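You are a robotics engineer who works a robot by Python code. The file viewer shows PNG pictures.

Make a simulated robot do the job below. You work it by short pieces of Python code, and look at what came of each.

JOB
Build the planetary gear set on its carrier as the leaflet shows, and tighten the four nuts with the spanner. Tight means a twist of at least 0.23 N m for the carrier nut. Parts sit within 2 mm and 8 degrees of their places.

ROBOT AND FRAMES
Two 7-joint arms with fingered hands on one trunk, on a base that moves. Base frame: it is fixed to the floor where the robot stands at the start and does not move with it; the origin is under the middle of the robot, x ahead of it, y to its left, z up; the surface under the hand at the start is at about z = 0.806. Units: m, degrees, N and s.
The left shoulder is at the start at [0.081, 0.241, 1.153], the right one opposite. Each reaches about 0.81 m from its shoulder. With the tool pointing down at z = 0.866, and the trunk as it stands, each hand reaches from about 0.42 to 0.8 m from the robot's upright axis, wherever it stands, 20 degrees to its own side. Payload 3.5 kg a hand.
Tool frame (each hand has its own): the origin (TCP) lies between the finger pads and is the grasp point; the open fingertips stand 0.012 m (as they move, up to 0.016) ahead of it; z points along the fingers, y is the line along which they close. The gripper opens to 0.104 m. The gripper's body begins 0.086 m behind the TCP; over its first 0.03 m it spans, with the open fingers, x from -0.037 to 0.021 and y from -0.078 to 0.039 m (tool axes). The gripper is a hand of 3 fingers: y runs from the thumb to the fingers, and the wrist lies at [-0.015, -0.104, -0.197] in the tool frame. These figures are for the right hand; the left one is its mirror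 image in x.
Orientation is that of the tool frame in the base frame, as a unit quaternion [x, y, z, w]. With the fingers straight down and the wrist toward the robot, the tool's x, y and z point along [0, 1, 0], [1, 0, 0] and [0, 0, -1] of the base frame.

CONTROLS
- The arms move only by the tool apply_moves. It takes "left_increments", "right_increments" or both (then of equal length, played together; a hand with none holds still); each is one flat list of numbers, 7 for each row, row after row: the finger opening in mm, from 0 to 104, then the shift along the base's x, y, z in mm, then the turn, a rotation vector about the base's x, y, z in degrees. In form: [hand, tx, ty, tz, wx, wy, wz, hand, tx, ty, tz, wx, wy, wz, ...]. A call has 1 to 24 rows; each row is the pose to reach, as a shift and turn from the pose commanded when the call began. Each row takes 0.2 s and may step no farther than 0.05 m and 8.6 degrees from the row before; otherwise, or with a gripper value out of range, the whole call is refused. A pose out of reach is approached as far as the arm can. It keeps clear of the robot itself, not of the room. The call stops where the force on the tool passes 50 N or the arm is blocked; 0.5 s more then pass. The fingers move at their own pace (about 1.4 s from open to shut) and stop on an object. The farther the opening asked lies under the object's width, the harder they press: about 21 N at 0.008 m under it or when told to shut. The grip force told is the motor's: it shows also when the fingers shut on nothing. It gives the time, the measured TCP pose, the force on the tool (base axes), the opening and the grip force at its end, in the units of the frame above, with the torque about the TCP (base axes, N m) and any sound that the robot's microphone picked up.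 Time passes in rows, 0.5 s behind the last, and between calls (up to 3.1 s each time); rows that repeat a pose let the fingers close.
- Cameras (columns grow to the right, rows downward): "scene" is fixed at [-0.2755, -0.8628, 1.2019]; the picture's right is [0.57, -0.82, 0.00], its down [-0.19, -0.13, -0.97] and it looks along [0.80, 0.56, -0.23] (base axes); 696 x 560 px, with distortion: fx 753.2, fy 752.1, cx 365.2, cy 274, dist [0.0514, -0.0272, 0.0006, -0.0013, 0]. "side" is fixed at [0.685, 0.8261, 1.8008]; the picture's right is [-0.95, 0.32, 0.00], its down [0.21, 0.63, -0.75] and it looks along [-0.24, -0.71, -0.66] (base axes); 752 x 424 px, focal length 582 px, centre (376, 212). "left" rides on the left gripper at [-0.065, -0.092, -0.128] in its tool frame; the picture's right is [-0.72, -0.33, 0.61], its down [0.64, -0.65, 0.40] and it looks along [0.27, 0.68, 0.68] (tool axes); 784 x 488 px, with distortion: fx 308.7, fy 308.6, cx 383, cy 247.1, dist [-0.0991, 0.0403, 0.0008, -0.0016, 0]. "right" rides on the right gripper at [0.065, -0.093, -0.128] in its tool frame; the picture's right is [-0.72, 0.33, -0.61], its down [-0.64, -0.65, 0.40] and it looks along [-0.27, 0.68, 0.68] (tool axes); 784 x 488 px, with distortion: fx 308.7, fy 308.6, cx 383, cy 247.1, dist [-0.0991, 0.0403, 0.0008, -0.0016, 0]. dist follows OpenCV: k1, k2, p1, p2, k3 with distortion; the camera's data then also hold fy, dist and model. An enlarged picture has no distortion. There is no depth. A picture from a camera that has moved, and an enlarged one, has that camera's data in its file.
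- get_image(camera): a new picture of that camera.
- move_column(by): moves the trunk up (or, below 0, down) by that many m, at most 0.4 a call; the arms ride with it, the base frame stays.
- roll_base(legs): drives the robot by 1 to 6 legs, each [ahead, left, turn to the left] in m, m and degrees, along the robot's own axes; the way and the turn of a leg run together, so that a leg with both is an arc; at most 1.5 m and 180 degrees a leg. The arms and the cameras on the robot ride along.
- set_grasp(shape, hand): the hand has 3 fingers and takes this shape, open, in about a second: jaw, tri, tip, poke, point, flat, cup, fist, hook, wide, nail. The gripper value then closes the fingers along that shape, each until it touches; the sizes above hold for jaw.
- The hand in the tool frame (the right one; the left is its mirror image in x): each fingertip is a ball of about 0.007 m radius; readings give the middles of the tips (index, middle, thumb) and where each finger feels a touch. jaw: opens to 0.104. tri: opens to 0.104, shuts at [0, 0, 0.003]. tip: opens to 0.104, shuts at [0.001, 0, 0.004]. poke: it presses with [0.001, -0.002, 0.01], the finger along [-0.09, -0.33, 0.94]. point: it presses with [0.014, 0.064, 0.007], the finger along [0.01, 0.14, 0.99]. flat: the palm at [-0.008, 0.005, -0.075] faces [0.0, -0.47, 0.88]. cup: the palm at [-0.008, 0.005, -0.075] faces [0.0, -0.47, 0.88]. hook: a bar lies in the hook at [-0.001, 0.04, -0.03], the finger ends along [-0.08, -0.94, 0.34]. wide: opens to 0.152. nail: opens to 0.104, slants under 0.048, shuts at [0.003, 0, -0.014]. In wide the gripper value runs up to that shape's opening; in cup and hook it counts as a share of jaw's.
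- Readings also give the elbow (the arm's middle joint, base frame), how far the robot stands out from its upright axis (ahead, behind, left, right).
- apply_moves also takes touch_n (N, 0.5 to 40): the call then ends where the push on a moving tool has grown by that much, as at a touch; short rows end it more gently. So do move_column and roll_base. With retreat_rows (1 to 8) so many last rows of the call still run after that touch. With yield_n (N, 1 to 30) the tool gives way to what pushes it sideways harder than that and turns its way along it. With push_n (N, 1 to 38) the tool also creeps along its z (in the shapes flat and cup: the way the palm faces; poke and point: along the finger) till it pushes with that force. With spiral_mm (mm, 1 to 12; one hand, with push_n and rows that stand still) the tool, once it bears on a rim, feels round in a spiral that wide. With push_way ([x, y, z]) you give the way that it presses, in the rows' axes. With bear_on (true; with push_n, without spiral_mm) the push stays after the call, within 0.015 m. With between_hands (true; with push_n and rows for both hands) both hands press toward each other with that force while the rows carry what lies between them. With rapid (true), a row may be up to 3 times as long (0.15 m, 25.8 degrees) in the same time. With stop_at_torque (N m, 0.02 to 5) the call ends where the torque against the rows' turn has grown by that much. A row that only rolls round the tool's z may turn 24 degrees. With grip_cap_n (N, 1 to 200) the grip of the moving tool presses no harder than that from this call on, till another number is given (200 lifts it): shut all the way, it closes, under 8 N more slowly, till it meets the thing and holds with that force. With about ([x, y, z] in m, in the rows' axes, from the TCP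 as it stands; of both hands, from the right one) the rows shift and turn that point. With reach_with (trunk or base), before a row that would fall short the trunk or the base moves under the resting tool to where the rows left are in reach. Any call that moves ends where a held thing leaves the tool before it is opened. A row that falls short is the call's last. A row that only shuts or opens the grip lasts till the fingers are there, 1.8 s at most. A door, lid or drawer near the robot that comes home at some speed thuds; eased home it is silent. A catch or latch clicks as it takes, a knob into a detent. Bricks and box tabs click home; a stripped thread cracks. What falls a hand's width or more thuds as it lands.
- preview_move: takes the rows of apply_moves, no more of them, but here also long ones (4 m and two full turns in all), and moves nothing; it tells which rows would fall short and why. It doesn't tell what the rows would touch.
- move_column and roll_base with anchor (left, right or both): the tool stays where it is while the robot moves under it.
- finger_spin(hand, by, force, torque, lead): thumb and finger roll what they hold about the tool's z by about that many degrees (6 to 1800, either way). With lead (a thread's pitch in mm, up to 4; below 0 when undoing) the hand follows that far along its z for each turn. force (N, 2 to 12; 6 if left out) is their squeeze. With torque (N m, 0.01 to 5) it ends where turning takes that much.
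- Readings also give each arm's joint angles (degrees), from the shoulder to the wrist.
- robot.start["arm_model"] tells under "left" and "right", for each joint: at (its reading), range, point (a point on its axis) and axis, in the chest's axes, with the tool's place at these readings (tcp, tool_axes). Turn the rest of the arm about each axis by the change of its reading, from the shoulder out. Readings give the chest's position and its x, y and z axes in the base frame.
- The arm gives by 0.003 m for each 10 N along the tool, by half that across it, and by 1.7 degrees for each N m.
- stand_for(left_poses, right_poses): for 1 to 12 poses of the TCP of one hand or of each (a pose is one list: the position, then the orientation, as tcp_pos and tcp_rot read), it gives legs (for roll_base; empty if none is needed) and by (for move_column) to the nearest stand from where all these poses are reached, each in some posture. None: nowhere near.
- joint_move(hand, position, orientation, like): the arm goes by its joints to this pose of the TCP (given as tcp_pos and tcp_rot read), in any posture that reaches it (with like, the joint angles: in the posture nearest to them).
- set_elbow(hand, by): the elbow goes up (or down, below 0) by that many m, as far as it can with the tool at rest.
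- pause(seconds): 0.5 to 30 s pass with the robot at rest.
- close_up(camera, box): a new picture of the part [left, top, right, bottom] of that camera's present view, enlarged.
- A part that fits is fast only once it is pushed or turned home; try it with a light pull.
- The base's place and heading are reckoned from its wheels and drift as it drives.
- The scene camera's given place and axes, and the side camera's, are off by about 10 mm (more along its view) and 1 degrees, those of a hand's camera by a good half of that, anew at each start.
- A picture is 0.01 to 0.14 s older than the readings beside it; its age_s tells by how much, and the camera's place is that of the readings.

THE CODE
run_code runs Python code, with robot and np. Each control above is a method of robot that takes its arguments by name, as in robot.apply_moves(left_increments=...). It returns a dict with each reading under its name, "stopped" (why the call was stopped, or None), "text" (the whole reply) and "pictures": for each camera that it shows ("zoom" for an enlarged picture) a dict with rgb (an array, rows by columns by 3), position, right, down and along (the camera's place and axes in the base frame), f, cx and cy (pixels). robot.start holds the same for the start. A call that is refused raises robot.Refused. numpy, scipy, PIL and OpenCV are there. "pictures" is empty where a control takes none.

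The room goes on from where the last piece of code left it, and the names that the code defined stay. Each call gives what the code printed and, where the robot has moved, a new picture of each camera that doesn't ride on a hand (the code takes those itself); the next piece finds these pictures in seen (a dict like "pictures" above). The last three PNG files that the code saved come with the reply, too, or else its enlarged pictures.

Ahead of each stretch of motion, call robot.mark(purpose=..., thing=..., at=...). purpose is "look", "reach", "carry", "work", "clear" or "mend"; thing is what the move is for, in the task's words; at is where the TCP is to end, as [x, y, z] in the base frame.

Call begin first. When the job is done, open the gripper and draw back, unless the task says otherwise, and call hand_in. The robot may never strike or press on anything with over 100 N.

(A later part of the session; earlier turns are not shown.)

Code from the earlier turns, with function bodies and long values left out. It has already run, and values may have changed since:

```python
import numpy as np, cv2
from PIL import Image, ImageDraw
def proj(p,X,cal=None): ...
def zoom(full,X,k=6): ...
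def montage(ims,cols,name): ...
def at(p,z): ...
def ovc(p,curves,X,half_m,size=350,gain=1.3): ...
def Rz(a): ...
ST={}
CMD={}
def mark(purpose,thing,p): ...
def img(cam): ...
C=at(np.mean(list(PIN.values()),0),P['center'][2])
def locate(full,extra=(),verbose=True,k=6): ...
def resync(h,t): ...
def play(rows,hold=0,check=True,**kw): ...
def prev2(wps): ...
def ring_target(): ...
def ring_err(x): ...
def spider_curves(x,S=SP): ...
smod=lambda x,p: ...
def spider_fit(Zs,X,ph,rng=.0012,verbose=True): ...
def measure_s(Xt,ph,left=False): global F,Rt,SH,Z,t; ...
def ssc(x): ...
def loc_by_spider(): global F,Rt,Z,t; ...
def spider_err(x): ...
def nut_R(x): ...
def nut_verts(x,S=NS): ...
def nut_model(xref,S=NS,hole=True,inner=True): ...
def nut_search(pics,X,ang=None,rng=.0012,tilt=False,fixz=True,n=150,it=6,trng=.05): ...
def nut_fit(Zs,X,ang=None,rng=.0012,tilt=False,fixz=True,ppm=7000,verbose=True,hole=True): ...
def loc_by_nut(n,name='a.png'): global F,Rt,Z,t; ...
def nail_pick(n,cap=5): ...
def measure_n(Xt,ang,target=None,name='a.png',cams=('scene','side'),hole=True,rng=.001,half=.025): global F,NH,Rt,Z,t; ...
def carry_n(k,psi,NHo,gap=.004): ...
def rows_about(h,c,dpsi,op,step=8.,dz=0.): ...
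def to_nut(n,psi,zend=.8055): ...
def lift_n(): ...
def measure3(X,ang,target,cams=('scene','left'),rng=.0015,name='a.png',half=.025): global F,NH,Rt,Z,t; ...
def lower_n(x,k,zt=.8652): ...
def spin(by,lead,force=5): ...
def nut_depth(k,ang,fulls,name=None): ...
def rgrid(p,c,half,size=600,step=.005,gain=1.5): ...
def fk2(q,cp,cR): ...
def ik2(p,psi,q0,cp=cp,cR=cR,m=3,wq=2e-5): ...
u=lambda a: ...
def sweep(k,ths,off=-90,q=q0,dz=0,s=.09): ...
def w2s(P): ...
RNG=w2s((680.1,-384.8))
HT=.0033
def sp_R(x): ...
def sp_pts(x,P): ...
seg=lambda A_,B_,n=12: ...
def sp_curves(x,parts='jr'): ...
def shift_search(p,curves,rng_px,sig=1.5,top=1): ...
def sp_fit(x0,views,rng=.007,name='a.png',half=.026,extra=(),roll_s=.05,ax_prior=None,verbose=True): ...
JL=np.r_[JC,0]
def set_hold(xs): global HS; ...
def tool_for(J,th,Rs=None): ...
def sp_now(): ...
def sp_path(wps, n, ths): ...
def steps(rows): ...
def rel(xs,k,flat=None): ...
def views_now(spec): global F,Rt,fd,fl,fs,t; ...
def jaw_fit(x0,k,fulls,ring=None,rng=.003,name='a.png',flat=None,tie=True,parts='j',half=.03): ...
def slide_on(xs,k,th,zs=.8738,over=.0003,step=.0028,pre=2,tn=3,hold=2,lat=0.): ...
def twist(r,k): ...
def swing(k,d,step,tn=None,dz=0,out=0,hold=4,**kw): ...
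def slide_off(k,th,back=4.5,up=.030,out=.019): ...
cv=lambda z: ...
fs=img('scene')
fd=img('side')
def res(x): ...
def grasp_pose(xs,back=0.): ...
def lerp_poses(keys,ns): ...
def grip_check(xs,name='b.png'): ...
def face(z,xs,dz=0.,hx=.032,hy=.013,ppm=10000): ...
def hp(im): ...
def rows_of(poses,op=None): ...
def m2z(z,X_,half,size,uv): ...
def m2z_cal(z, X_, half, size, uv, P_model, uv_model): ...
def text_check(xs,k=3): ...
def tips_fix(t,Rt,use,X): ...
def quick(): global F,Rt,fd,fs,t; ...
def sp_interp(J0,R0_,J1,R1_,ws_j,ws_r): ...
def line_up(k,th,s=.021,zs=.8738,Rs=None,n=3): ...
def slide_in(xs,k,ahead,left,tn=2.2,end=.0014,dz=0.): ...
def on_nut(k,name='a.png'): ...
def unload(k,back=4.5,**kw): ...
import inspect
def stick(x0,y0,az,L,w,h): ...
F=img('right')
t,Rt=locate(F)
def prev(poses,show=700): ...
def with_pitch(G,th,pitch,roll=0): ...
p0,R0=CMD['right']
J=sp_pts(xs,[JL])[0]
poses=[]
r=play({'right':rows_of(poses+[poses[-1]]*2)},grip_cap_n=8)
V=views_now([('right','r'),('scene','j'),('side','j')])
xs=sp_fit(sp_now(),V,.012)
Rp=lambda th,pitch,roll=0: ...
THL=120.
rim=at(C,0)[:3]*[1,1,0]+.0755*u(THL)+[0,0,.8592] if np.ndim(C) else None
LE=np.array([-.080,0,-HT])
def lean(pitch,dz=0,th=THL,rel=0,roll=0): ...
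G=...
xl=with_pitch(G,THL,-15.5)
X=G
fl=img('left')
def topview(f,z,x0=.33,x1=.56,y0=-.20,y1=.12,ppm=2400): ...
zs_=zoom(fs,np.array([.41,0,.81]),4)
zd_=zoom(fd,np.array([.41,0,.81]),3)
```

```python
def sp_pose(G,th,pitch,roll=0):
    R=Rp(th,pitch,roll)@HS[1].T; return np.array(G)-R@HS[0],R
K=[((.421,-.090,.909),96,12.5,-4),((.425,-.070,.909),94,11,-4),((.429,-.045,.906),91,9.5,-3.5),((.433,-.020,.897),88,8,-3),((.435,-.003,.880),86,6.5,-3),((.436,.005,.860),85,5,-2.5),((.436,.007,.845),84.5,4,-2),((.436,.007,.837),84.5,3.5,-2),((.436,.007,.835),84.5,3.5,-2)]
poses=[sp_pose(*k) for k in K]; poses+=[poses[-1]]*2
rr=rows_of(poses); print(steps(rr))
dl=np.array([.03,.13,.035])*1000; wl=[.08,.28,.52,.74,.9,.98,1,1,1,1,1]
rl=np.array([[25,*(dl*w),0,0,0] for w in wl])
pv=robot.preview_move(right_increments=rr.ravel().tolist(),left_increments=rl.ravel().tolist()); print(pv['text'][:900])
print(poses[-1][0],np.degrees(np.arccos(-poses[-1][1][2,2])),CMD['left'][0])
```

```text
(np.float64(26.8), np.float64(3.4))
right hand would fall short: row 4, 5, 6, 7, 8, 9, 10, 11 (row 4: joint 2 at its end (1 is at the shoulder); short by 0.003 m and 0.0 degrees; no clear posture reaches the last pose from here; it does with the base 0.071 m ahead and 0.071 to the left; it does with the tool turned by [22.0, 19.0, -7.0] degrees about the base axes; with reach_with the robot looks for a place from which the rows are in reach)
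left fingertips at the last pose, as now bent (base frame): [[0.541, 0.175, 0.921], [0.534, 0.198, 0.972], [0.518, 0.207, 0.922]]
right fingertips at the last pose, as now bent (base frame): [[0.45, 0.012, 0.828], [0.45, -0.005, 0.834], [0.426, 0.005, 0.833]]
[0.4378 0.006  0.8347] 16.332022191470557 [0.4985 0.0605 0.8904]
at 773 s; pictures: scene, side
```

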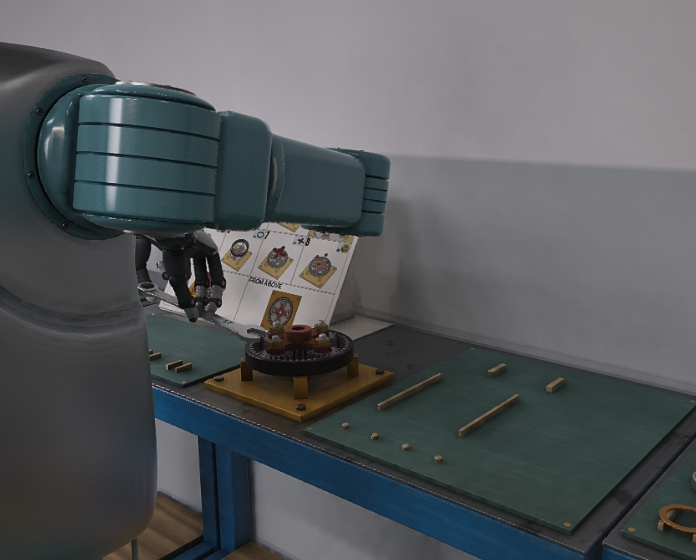

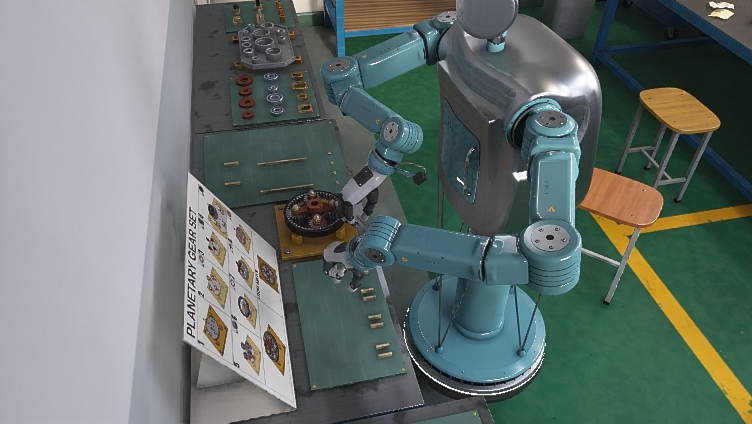

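```python
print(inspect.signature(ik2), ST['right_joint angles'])
def test(keys,name):
    poses=[sp_pose(*k) for k in keys]; rr=rows_of(poses); rl=np.array([[25,*(dl*min(1,(i+1)/3)),0,0,0] for i in range(len(poses))])
    pv=robot.preview_move(right_increments=rr.ravel().tolist(),left_increments=rl.ravel().tolist()); print(name,np.degrees(np.arccos(-poses[-1][1][2,2])).round(1),pv['text'][:330].split('\n')[0])
for th,pt in ((84.5,19.6),(95,19.6),(95,12),(84.5,28)):
    test([((.425,-.070,.909),th,(pt+13.6)/2,-4),((.433,-.02,.897),th,pt,-4),((.436,.005,.86),th,pt,-4),((.436,.005,.817),th,pt,-4)],'rests %g %g'%(th,pt))
for az,th in ((115,90),(115,100),(118,105)):
    rim=np.array([*C[:2],0])+.0755*u(az)+[0,0,.8592]
    ks=[]
    for pt,rel_ in ((8,0),(2,0),(-8,4),(-15.5,8)):
        Rs=Rp(th,pt); G=rim-Rs@LE+[0,0,.015*(pt>5)]; ks.append((G,th,pt+rel_,-4))
    print(G.round(4),(G+Rs@JL).round(4),(G+Rs@np.r_[RNG[0]+.0135,RNG[1],-.0056]).round(4)); test(ks,'lean %g %g'%(az,th))
```

```text
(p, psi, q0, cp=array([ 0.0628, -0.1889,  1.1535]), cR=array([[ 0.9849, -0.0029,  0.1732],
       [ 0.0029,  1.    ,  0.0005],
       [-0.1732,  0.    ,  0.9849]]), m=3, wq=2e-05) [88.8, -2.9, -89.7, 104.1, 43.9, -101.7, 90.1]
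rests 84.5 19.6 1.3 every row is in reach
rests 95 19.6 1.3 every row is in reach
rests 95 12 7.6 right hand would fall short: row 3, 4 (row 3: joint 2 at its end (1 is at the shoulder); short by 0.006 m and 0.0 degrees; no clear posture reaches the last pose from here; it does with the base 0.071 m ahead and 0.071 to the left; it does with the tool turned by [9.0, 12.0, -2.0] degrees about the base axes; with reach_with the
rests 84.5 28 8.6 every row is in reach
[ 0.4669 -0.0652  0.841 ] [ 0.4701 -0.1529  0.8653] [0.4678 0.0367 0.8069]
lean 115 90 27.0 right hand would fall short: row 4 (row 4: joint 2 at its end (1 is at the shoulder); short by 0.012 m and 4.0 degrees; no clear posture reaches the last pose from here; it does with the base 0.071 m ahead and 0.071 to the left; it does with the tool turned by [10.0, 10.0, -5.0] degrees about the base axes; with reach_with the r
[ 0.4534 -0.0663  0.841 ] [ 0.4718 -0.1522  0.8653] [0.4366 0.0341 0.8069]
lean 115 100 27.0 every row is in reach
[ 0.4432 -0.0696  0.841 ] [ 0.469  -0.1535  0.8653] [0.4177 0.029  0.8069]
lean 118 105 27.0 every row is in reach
at 773 s; pictures: scene, side
```

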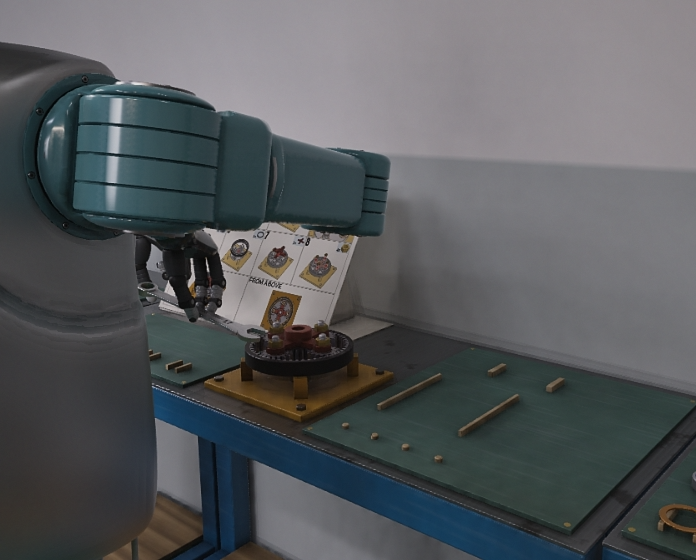

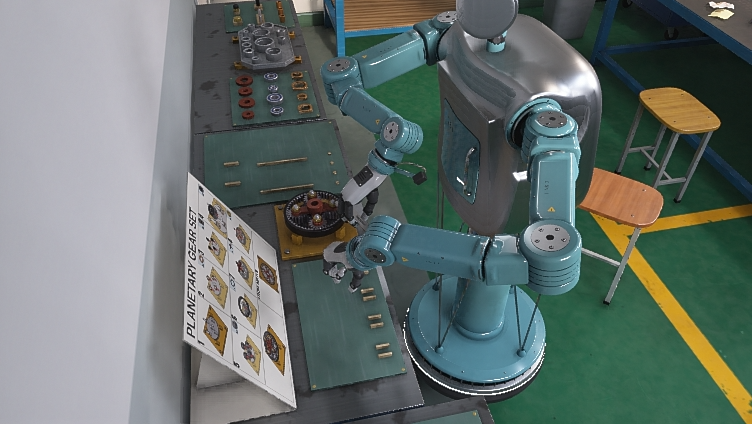

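```python
K=[((.421,-.090,.909),96,13.6,-4),((.425,-.070,.910),94,14,-4),((.429,-.045,.908),91,15.5,-4),((.433,-.020,.899),88,17.5,-4),((.435,-.003,.883),86,19,-4),((.4355,.005,.865),85,19.6,-4),((.4355,.006,.852),84.5,19.6,-4),((.4355,.006,.844),84.5,19.6,-4),((.4355,.006,.841),84.5,19.6,-4)]
poses=[sp_pose(*k) for k in K]; poses+=[poses[-1]]
rr=rows_of(poses); wl=[.1,.32,.56,.78,.92,.98,1,1,1,1]
rl=np.array([[25,*(dl*w),0,0,0] for w in wl])
pv=robot.preview_move(right_increments=rr.ravel().tolist(),left_increments=rl.ravel().tolist()); print(pv['text'][:300])
if 'every row' in pv['text']:
    mark('mend','spanner: onto the small rests for a fresh grip',poses[-1][0])
    r=play({'right':rr,'left':rl},grip_cap_n=6); print(ST['right_fingertips'],r.get('right_touch'),ST['right_opening'])
    quick(); fl=img('left'); xs=sp_now(); xl=xs
    X=xs[:3]
    montage([ovc(zoom(f,X,k),sp_curves(xs,'j')+sp_curves(xs,'r')+sp_curves(xs,'h'),X,.12,size=760) for f,k in ((fs,3),(fd,3))]+[Image.fromarray(F['rgb']),Image.fromarray(fl['rgb'])],2,'a.png')
```

```text
every row is in reach
left fingertips at the last pose, as now bent (base frame): [[0.541, 0.175, 0.921], [0.534, 0.198, 0.972], [0.518, 0.207, 0.922]]
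right fingertips at the last pose, as now bent (base frame): [[0.45, 0.012, 0.837], [0.45, -0.005, 0.838], [0.426, 0.005, 0.838]]
t=775.3 right tcp [0.4394 0.0044 0.8411] psi -2.1 err [ 2.1 -0.7  0.6] [-0.3  0.2  0.4] F [0.2, -0.6, -1.8] T [-0.02, -0.03, 0.03] open 0.0123 grip 5.5 | stopped: None
t=775.3 left tcp [0.5293 0.1904 0.9258] psi -54.6 err [ 0.8 -0.1  0.4] [-0.   0.1  0.4] F [0.1, 1.4, 0.6] T [0.03, 0.02, 0.0] open 0.0239 grip 0.0 | stopped: None
[[0.0091, 0.0109, 0.0043], [-0.0088, 0.0109, 0.0027], [0.0003, -0.014, 0.0013]] [[0.0074, 0.0088, -0.0017], [-0.0092, 0.0079, 0.004], [-0.0009, -0.0093, 0.0023]] 0.0123
at 775 s; pictures: scene, side, a.png
```

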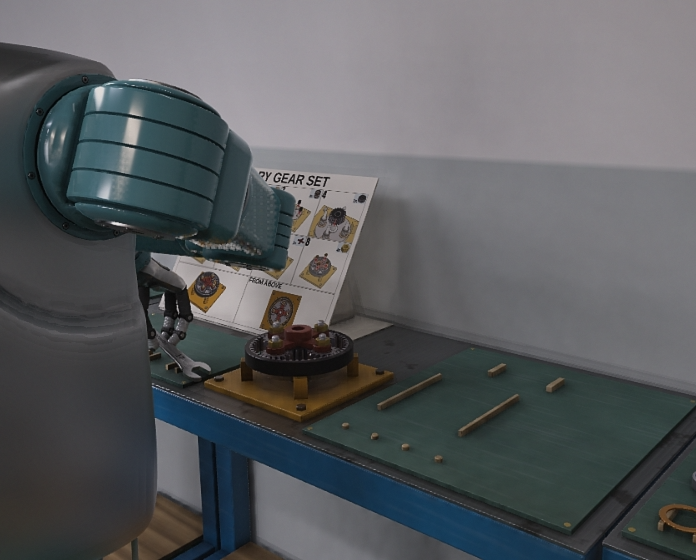

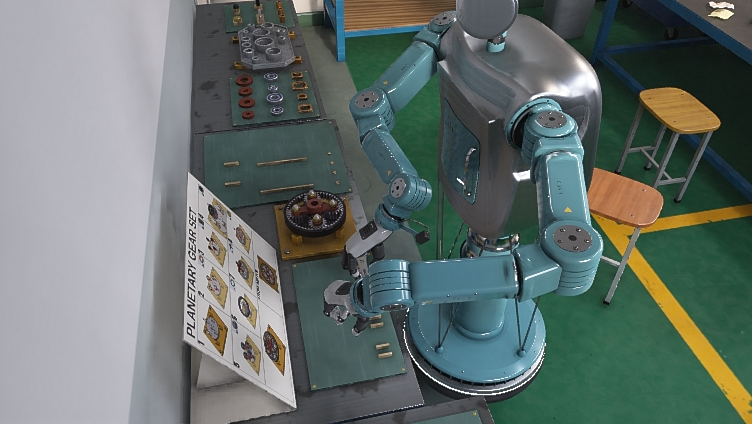

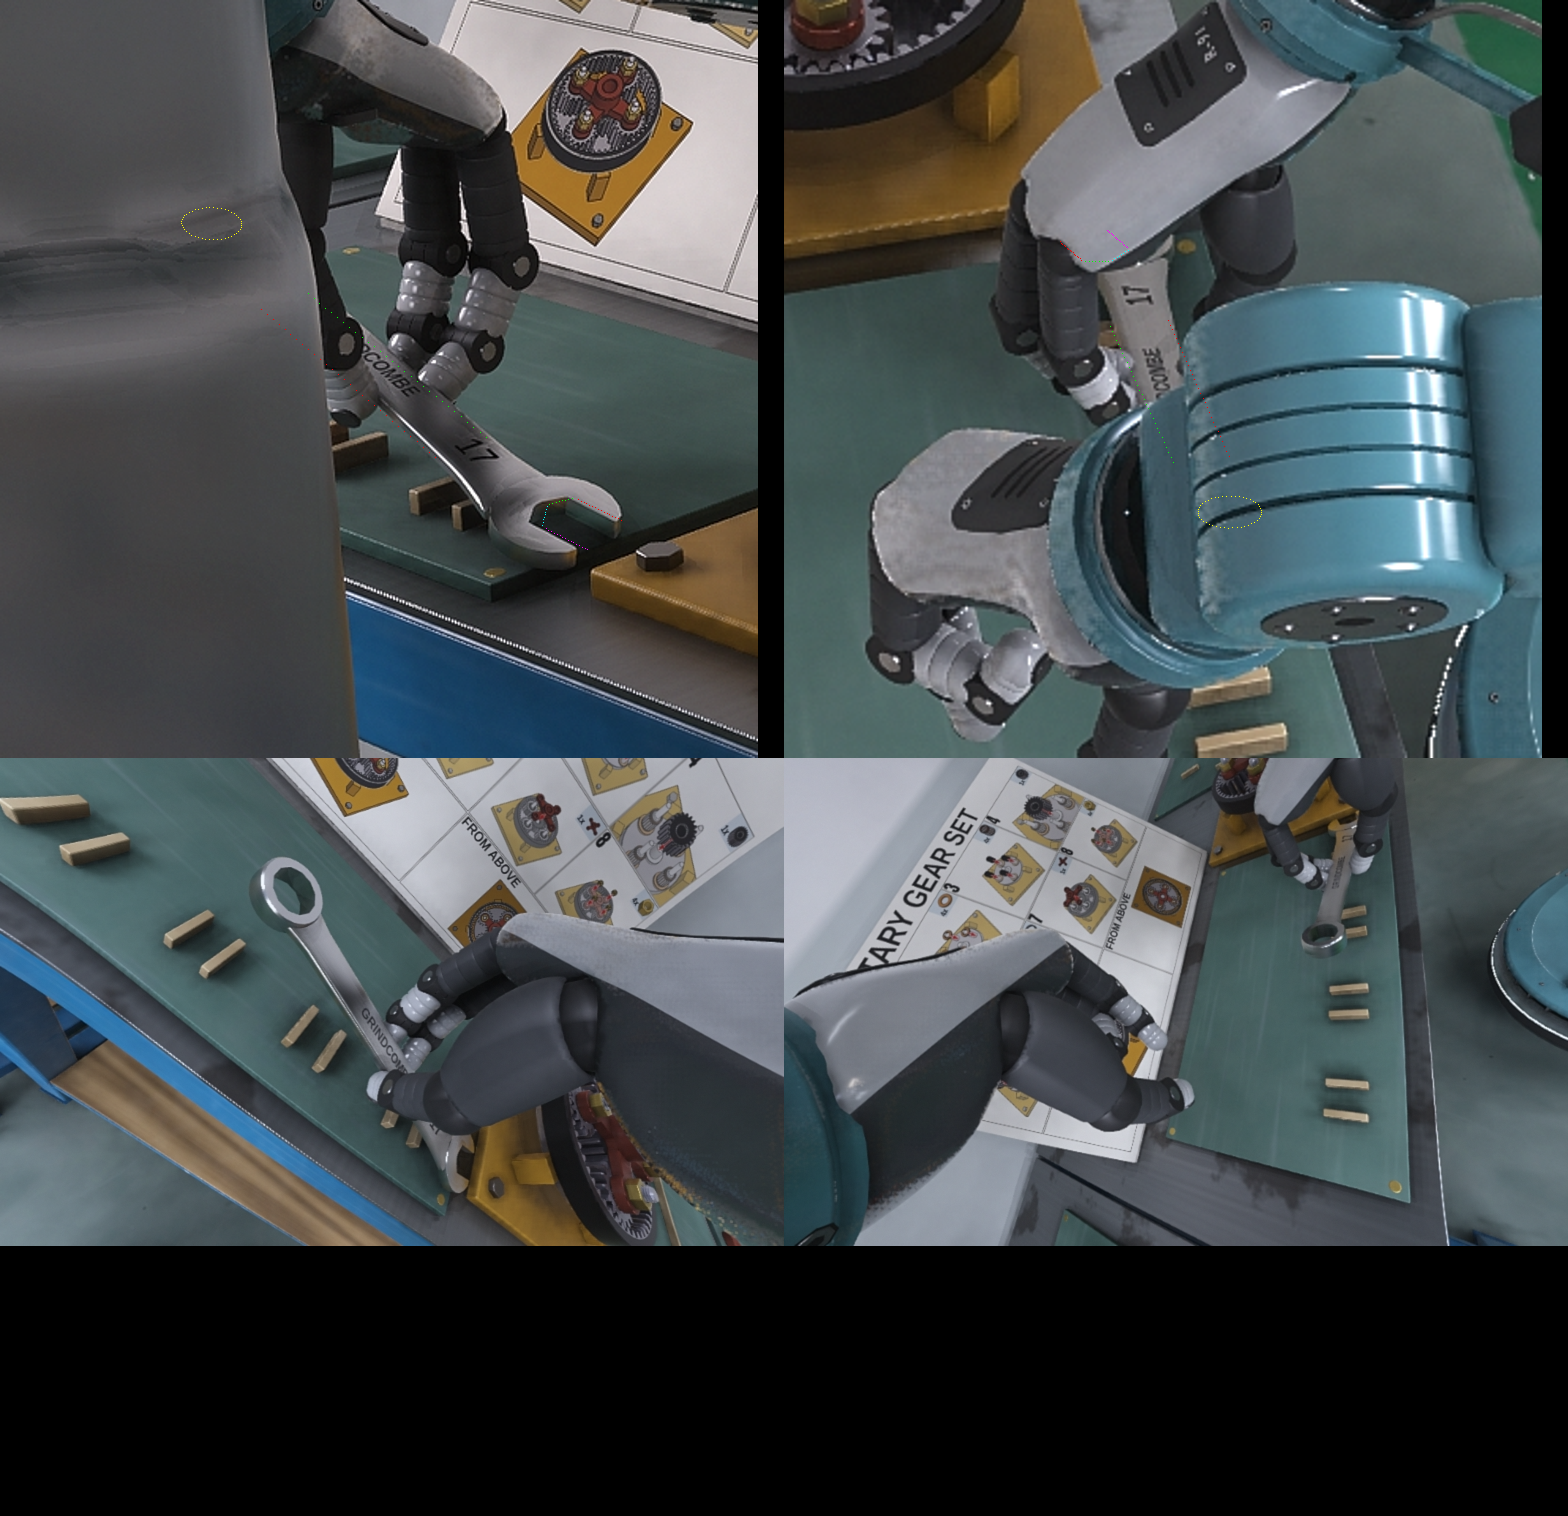

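```python
V=views_now([('right','r'),('right','j'),('scene','j'),('left','r')]); resync('right',t)
xs=sp_fit(sp_now(),V,.008); xs[3]%=.360; grip_check(xs)
xl=with_pitch([*xs[:2],.817],xs[3]*1000,0)
montage([topview(zoom(F,np.array([.43,0.04,.81]),1.2),.8142,x0=.37,x1=.50,y0=-.14,y1=.15,ppm=4000),topview(zoom(fl,np.array([.43,0.04,.81]),2),.8142,x0=.37,x1=.50,y0=-.14,y1=.15,ppm=4000)],1,'c.png')
```

```text
loc ['dL_nr', 'N'] maxres 0.1 stn [-2.5 -0.7 -0.5] [ 0.01  0.04 -0.08] tool [0.438  0.004  0.8403] minus cmd [ 0.7 -1.1 -0.2] [-0.17  0.17  0.46]
   right r [ 2.  -1.3] 0.58;   right j [1.3 6.8] 0.62;   scene j [-3.3 -0.5] 0.73;   left r [-7.   4.7] 0.34;
 spanner G [0.4366 0.005  0.8405] J [ 0.4271 -0.0815  0.8134] theta 81.03 pitch(ring up) 17.23 roll -3.39 [0.82, 0.52, 0.9, 0.51]
 tips in spanner frame [[7.6, -10.7, -8.1], [-8.9, -13.2, -1.4], [-2.3, 12.5, 0.2]] G in tool [ 0.9 -1.4 -0.2] rot [ -5.9 -17.4  -6.7]
Traceback (most recent call last):
  File "code290", line 3, in <module>
    xs=sp_fit(sp_now(),V,.008); xs[3]%=.360; grip_check(xs)
                                             ~~~~~~~~~~^^^^
  File "code245", line 5, in grip_check
    Gp=xs[:3]; montage([ovc(z,[ball(z,q,.007) for q in tips]+sp_curves(xs,'h'),Gp,.034,size=600) for z in (zoom(F,Gp,3),zoom(fs,Gp),zoom(fd,Gp))],3,name)
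                                                                                                                                    ~~~~^^^^^^^
TypeError: 'NoneType' object is not subscriptable
at 775 s; pictures: a.png
```

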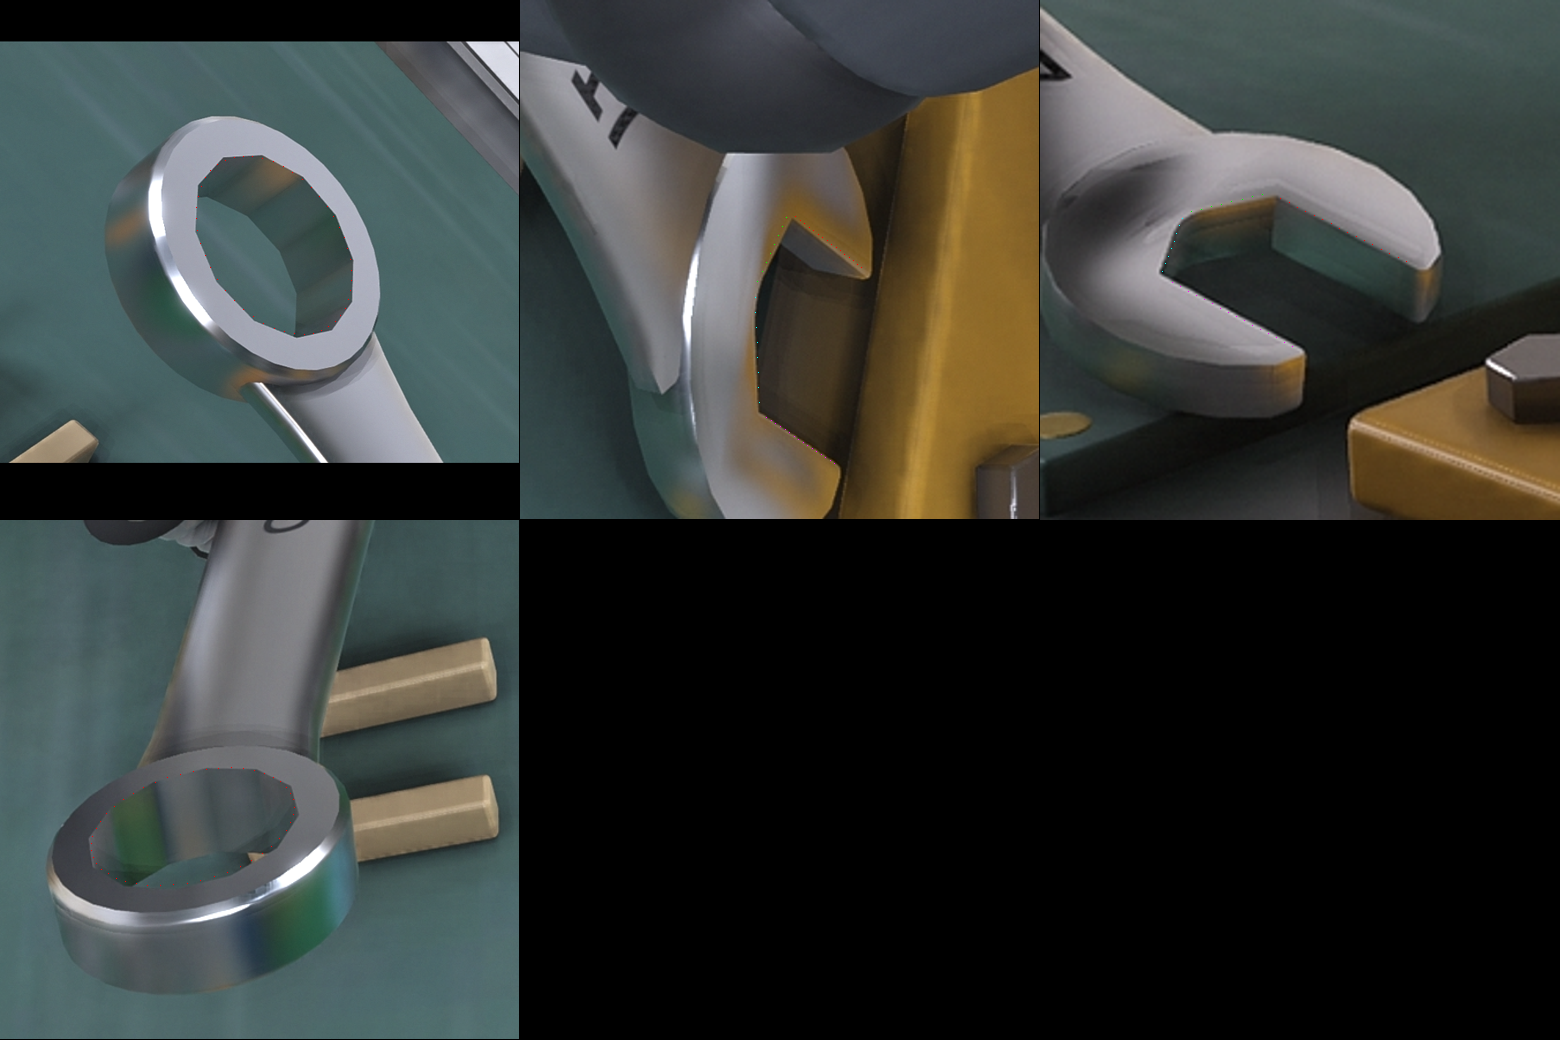

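```python
p0,R0=CMD['right']; pe=np.array([.4368,.0062,.8206])
poses=[(p0+(pe-p0)*w,R0) for w in (.18,.4,.62,.8,.93,1)]
r=play({'right':rows_of(poses)},touch_n=5); print(ST['right_fingertips'],r.get('right_touch'),ST['right_opening'])
if ST['right_tcp_pos'][2]<.8245:
    r=play({'right':rows_of([CMD['right']]*2,op=27)})
V=views_now([('right','r'),('right','j'),('scene','j'),('left','r')]); resync('right',t); fd=img('side')
xs=sp_fit(with_pitch([.4366,.006,.818],81.5,1),V,.010); xs[3]%=.360; grip_check(xs)
```

```text
t=777.0 right tcp [0.4378 0.0059 0.8202] psi -2.1 err [ 1.  -0.3 -0.4] [-0.3  0.2  0.4] F [0.5, 0.3, -0.9] T [-0.03, -0.01, 0.0] open 0.0108 grip 6.0 | stopped: None
[[0.0081, 0.0092, 0.0028], [-0.0088, 0.008, 0.0021], [0.0005, -0.0094, 0.001]] [[0.0089, 0.0104, -0.0094], None, [0.0006, -0.0039, -0.0011]] 0.0108
t=778.7 right tcp [0.4378 0.0059 0.8202] psi -2.1 err [ 1.  -0.3 -0.4] [-0.3  0.2  0.4] F [-0.6, 0.3, -0.9] T [-0.02, 0.01, 0.05] open 0.0264 grip 0.1 | stopped: None
loc ['dL_nr', 'N'] maxres 0.5 stn [-1.9 -0.2 -1.4] [0.01 0.27 0.36] tool [0.4358 0.007  0.8205] minus cmd [-1.   0.8 -0.1] [-0.23  0.39  0.82]
   right r [-5.8  2. ] 0.44;   right j [ 0.  -7.5] 0.42;   scene j [ 3.2 -1.3] 0.77;   left r [6.8 0.5] 0.48;
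 spanner G [0.4368 0.0072 0.8177] J [ 0.4331 -0.0838  0.8161] theta 85.62 pitch(ring up) 0.99 roll 1.39 [0.2, 0.71, 0.98, 0.55]
 tips in spanner frame [[10.5, -19.4, -1.0], [-7.1, -19.7, -1.1], [-1.6, 22.2, -0.4]] G in tool [0.2 1.1 2.8] rot [-0.3 -1.1 -2.7]
at 779 s; pictures: scene, side, a.png, b.png
```

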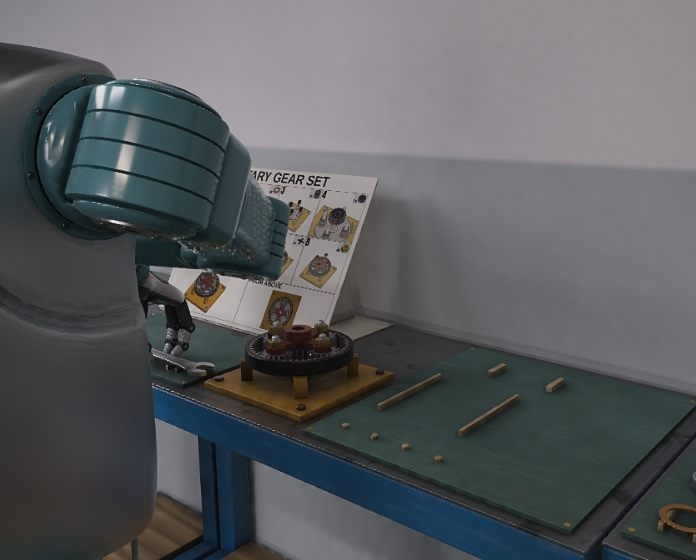

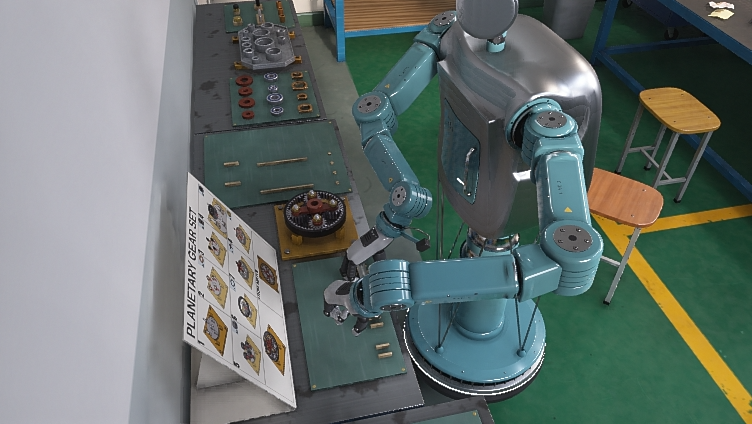

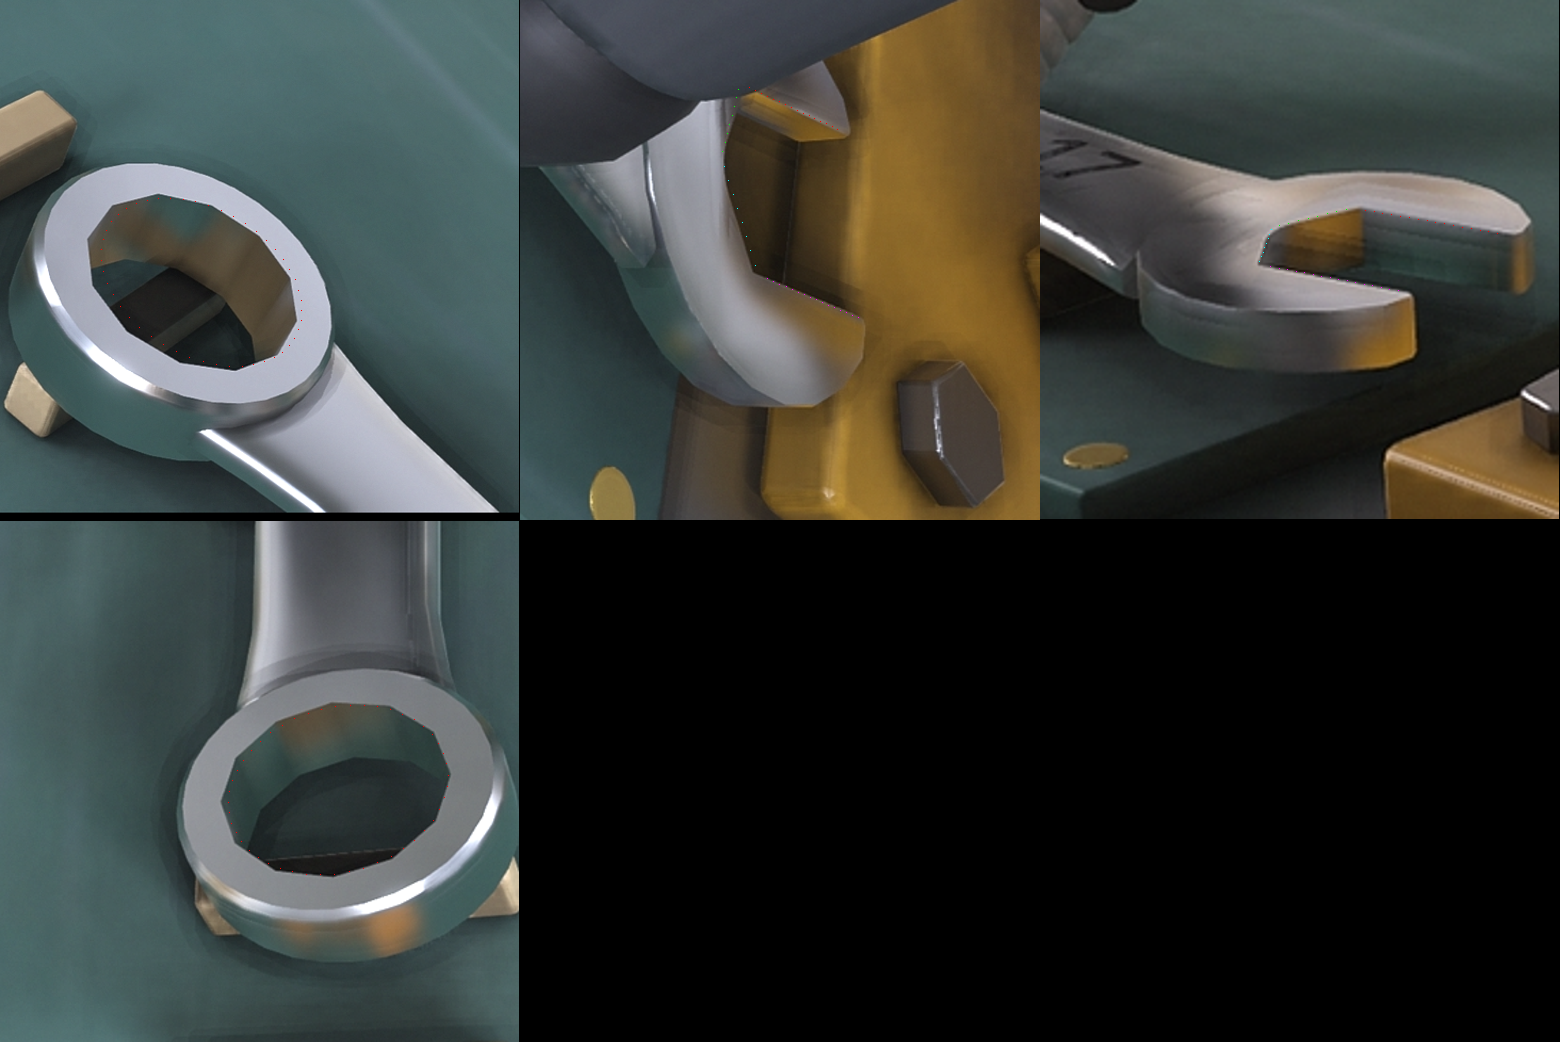

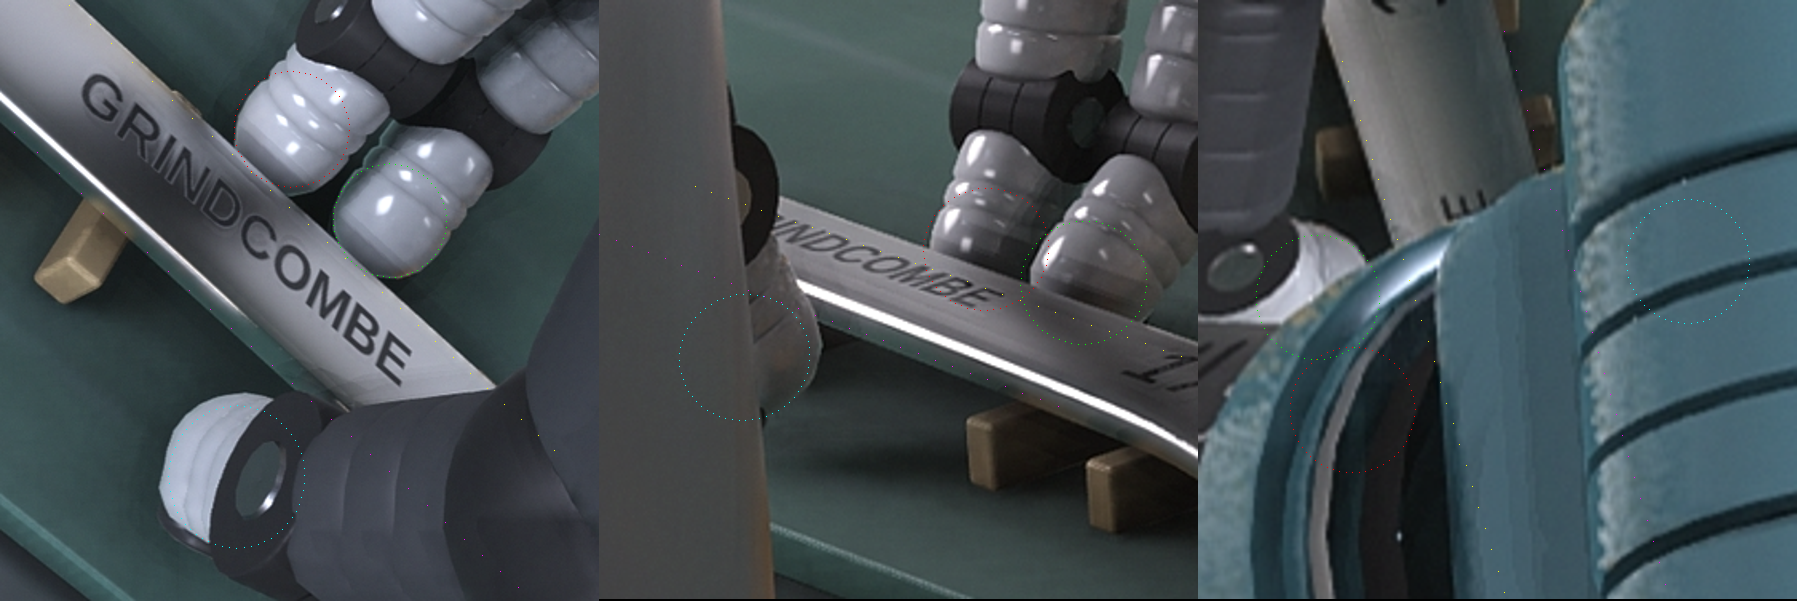

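```python
xs=with_pitch([.4368,.0072,.8177],85.5,1.0)
resync('right',[.4375,.006,.8205])
HG=np.array([.0045,-.0012,.0029])
key=grasp_pose(xs); key=(key[0],Rz(-.4)@key[1]); print(key[0])
mark('reach','spanner: fresh grip',key[0])
poses=lerp_poses([key],[2]); rows=rows_of(poses+[poses[-1]]*4,op=0); rows[:3,0]=27
r=play({'right':rows},grip_cap_n=6); print(ST['right_fingertips'],r.get('right_touch'),ST['right_opening'])
quick(); fl=img('left'); locate(fl,verbose=False); print(t)
V=[(F,'r'),(F,'j'),(fs,'j'),(fl,'r')]
xs=sp_fit(xs,V,.004,roll_s=.02); xs[3]%=.360; grip_check(xs); text_check(xs)
```

```text
[0.4376 0.0026 0.8205]
t=780.8 right tcp [0.4369 0.0038 0.82  ] psi -4.6 err [-0.7  1.2 -0.5] [ 0.1 -0.   0.3] F [0.1, 0.0, -0.8] T [-0.02, 0.02, 0.06] open 0.0109 grip 6.1 | stopped: None
[[0.0089, 0.0131, 0.0045], [-0.0085, 0.0127, 0.0044], [-0.0002, -0.0167, 0.0032]] [[0.0095, 0.0076, 0.0047], [-0.0092, 0.0073, 0.0036], [0.0003, -0.0099, 0.0034]] 0.0109
[0.4371 0.0047 0.822 ]
   right r [-1.3 -0.8] 0.7;   right j [0.7 1. ] 0.67;   scene j [-1.2  0.5] 0.79;   left r [ 2.7 -0.8] 0.67;
 spanner G [0.4349 0.0081 0.8196] J [ 0.4316 -0.0828  0.8171] theta 85.99 pitch(ring up) 1.52 roll 2.00 [0.76, 0.81, 0.4, 0.69]
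 tips in spanner frame [[5.5, -15.7, -1.5], [-11.9, -15.1, -1.3], [-3.2, 14.2, -1.2]] G in tool [ 3.2 -2.5  2.5] rot [ 2.  -0.4  0.8]
-0.001 -31.3 1.6 0.25 | 0 -28.4 2.6 0.24 | 0.001 -25.8 3.7 0.23 |
at 781 s; pictures: scene, side, a.png, b.png, c.png
```

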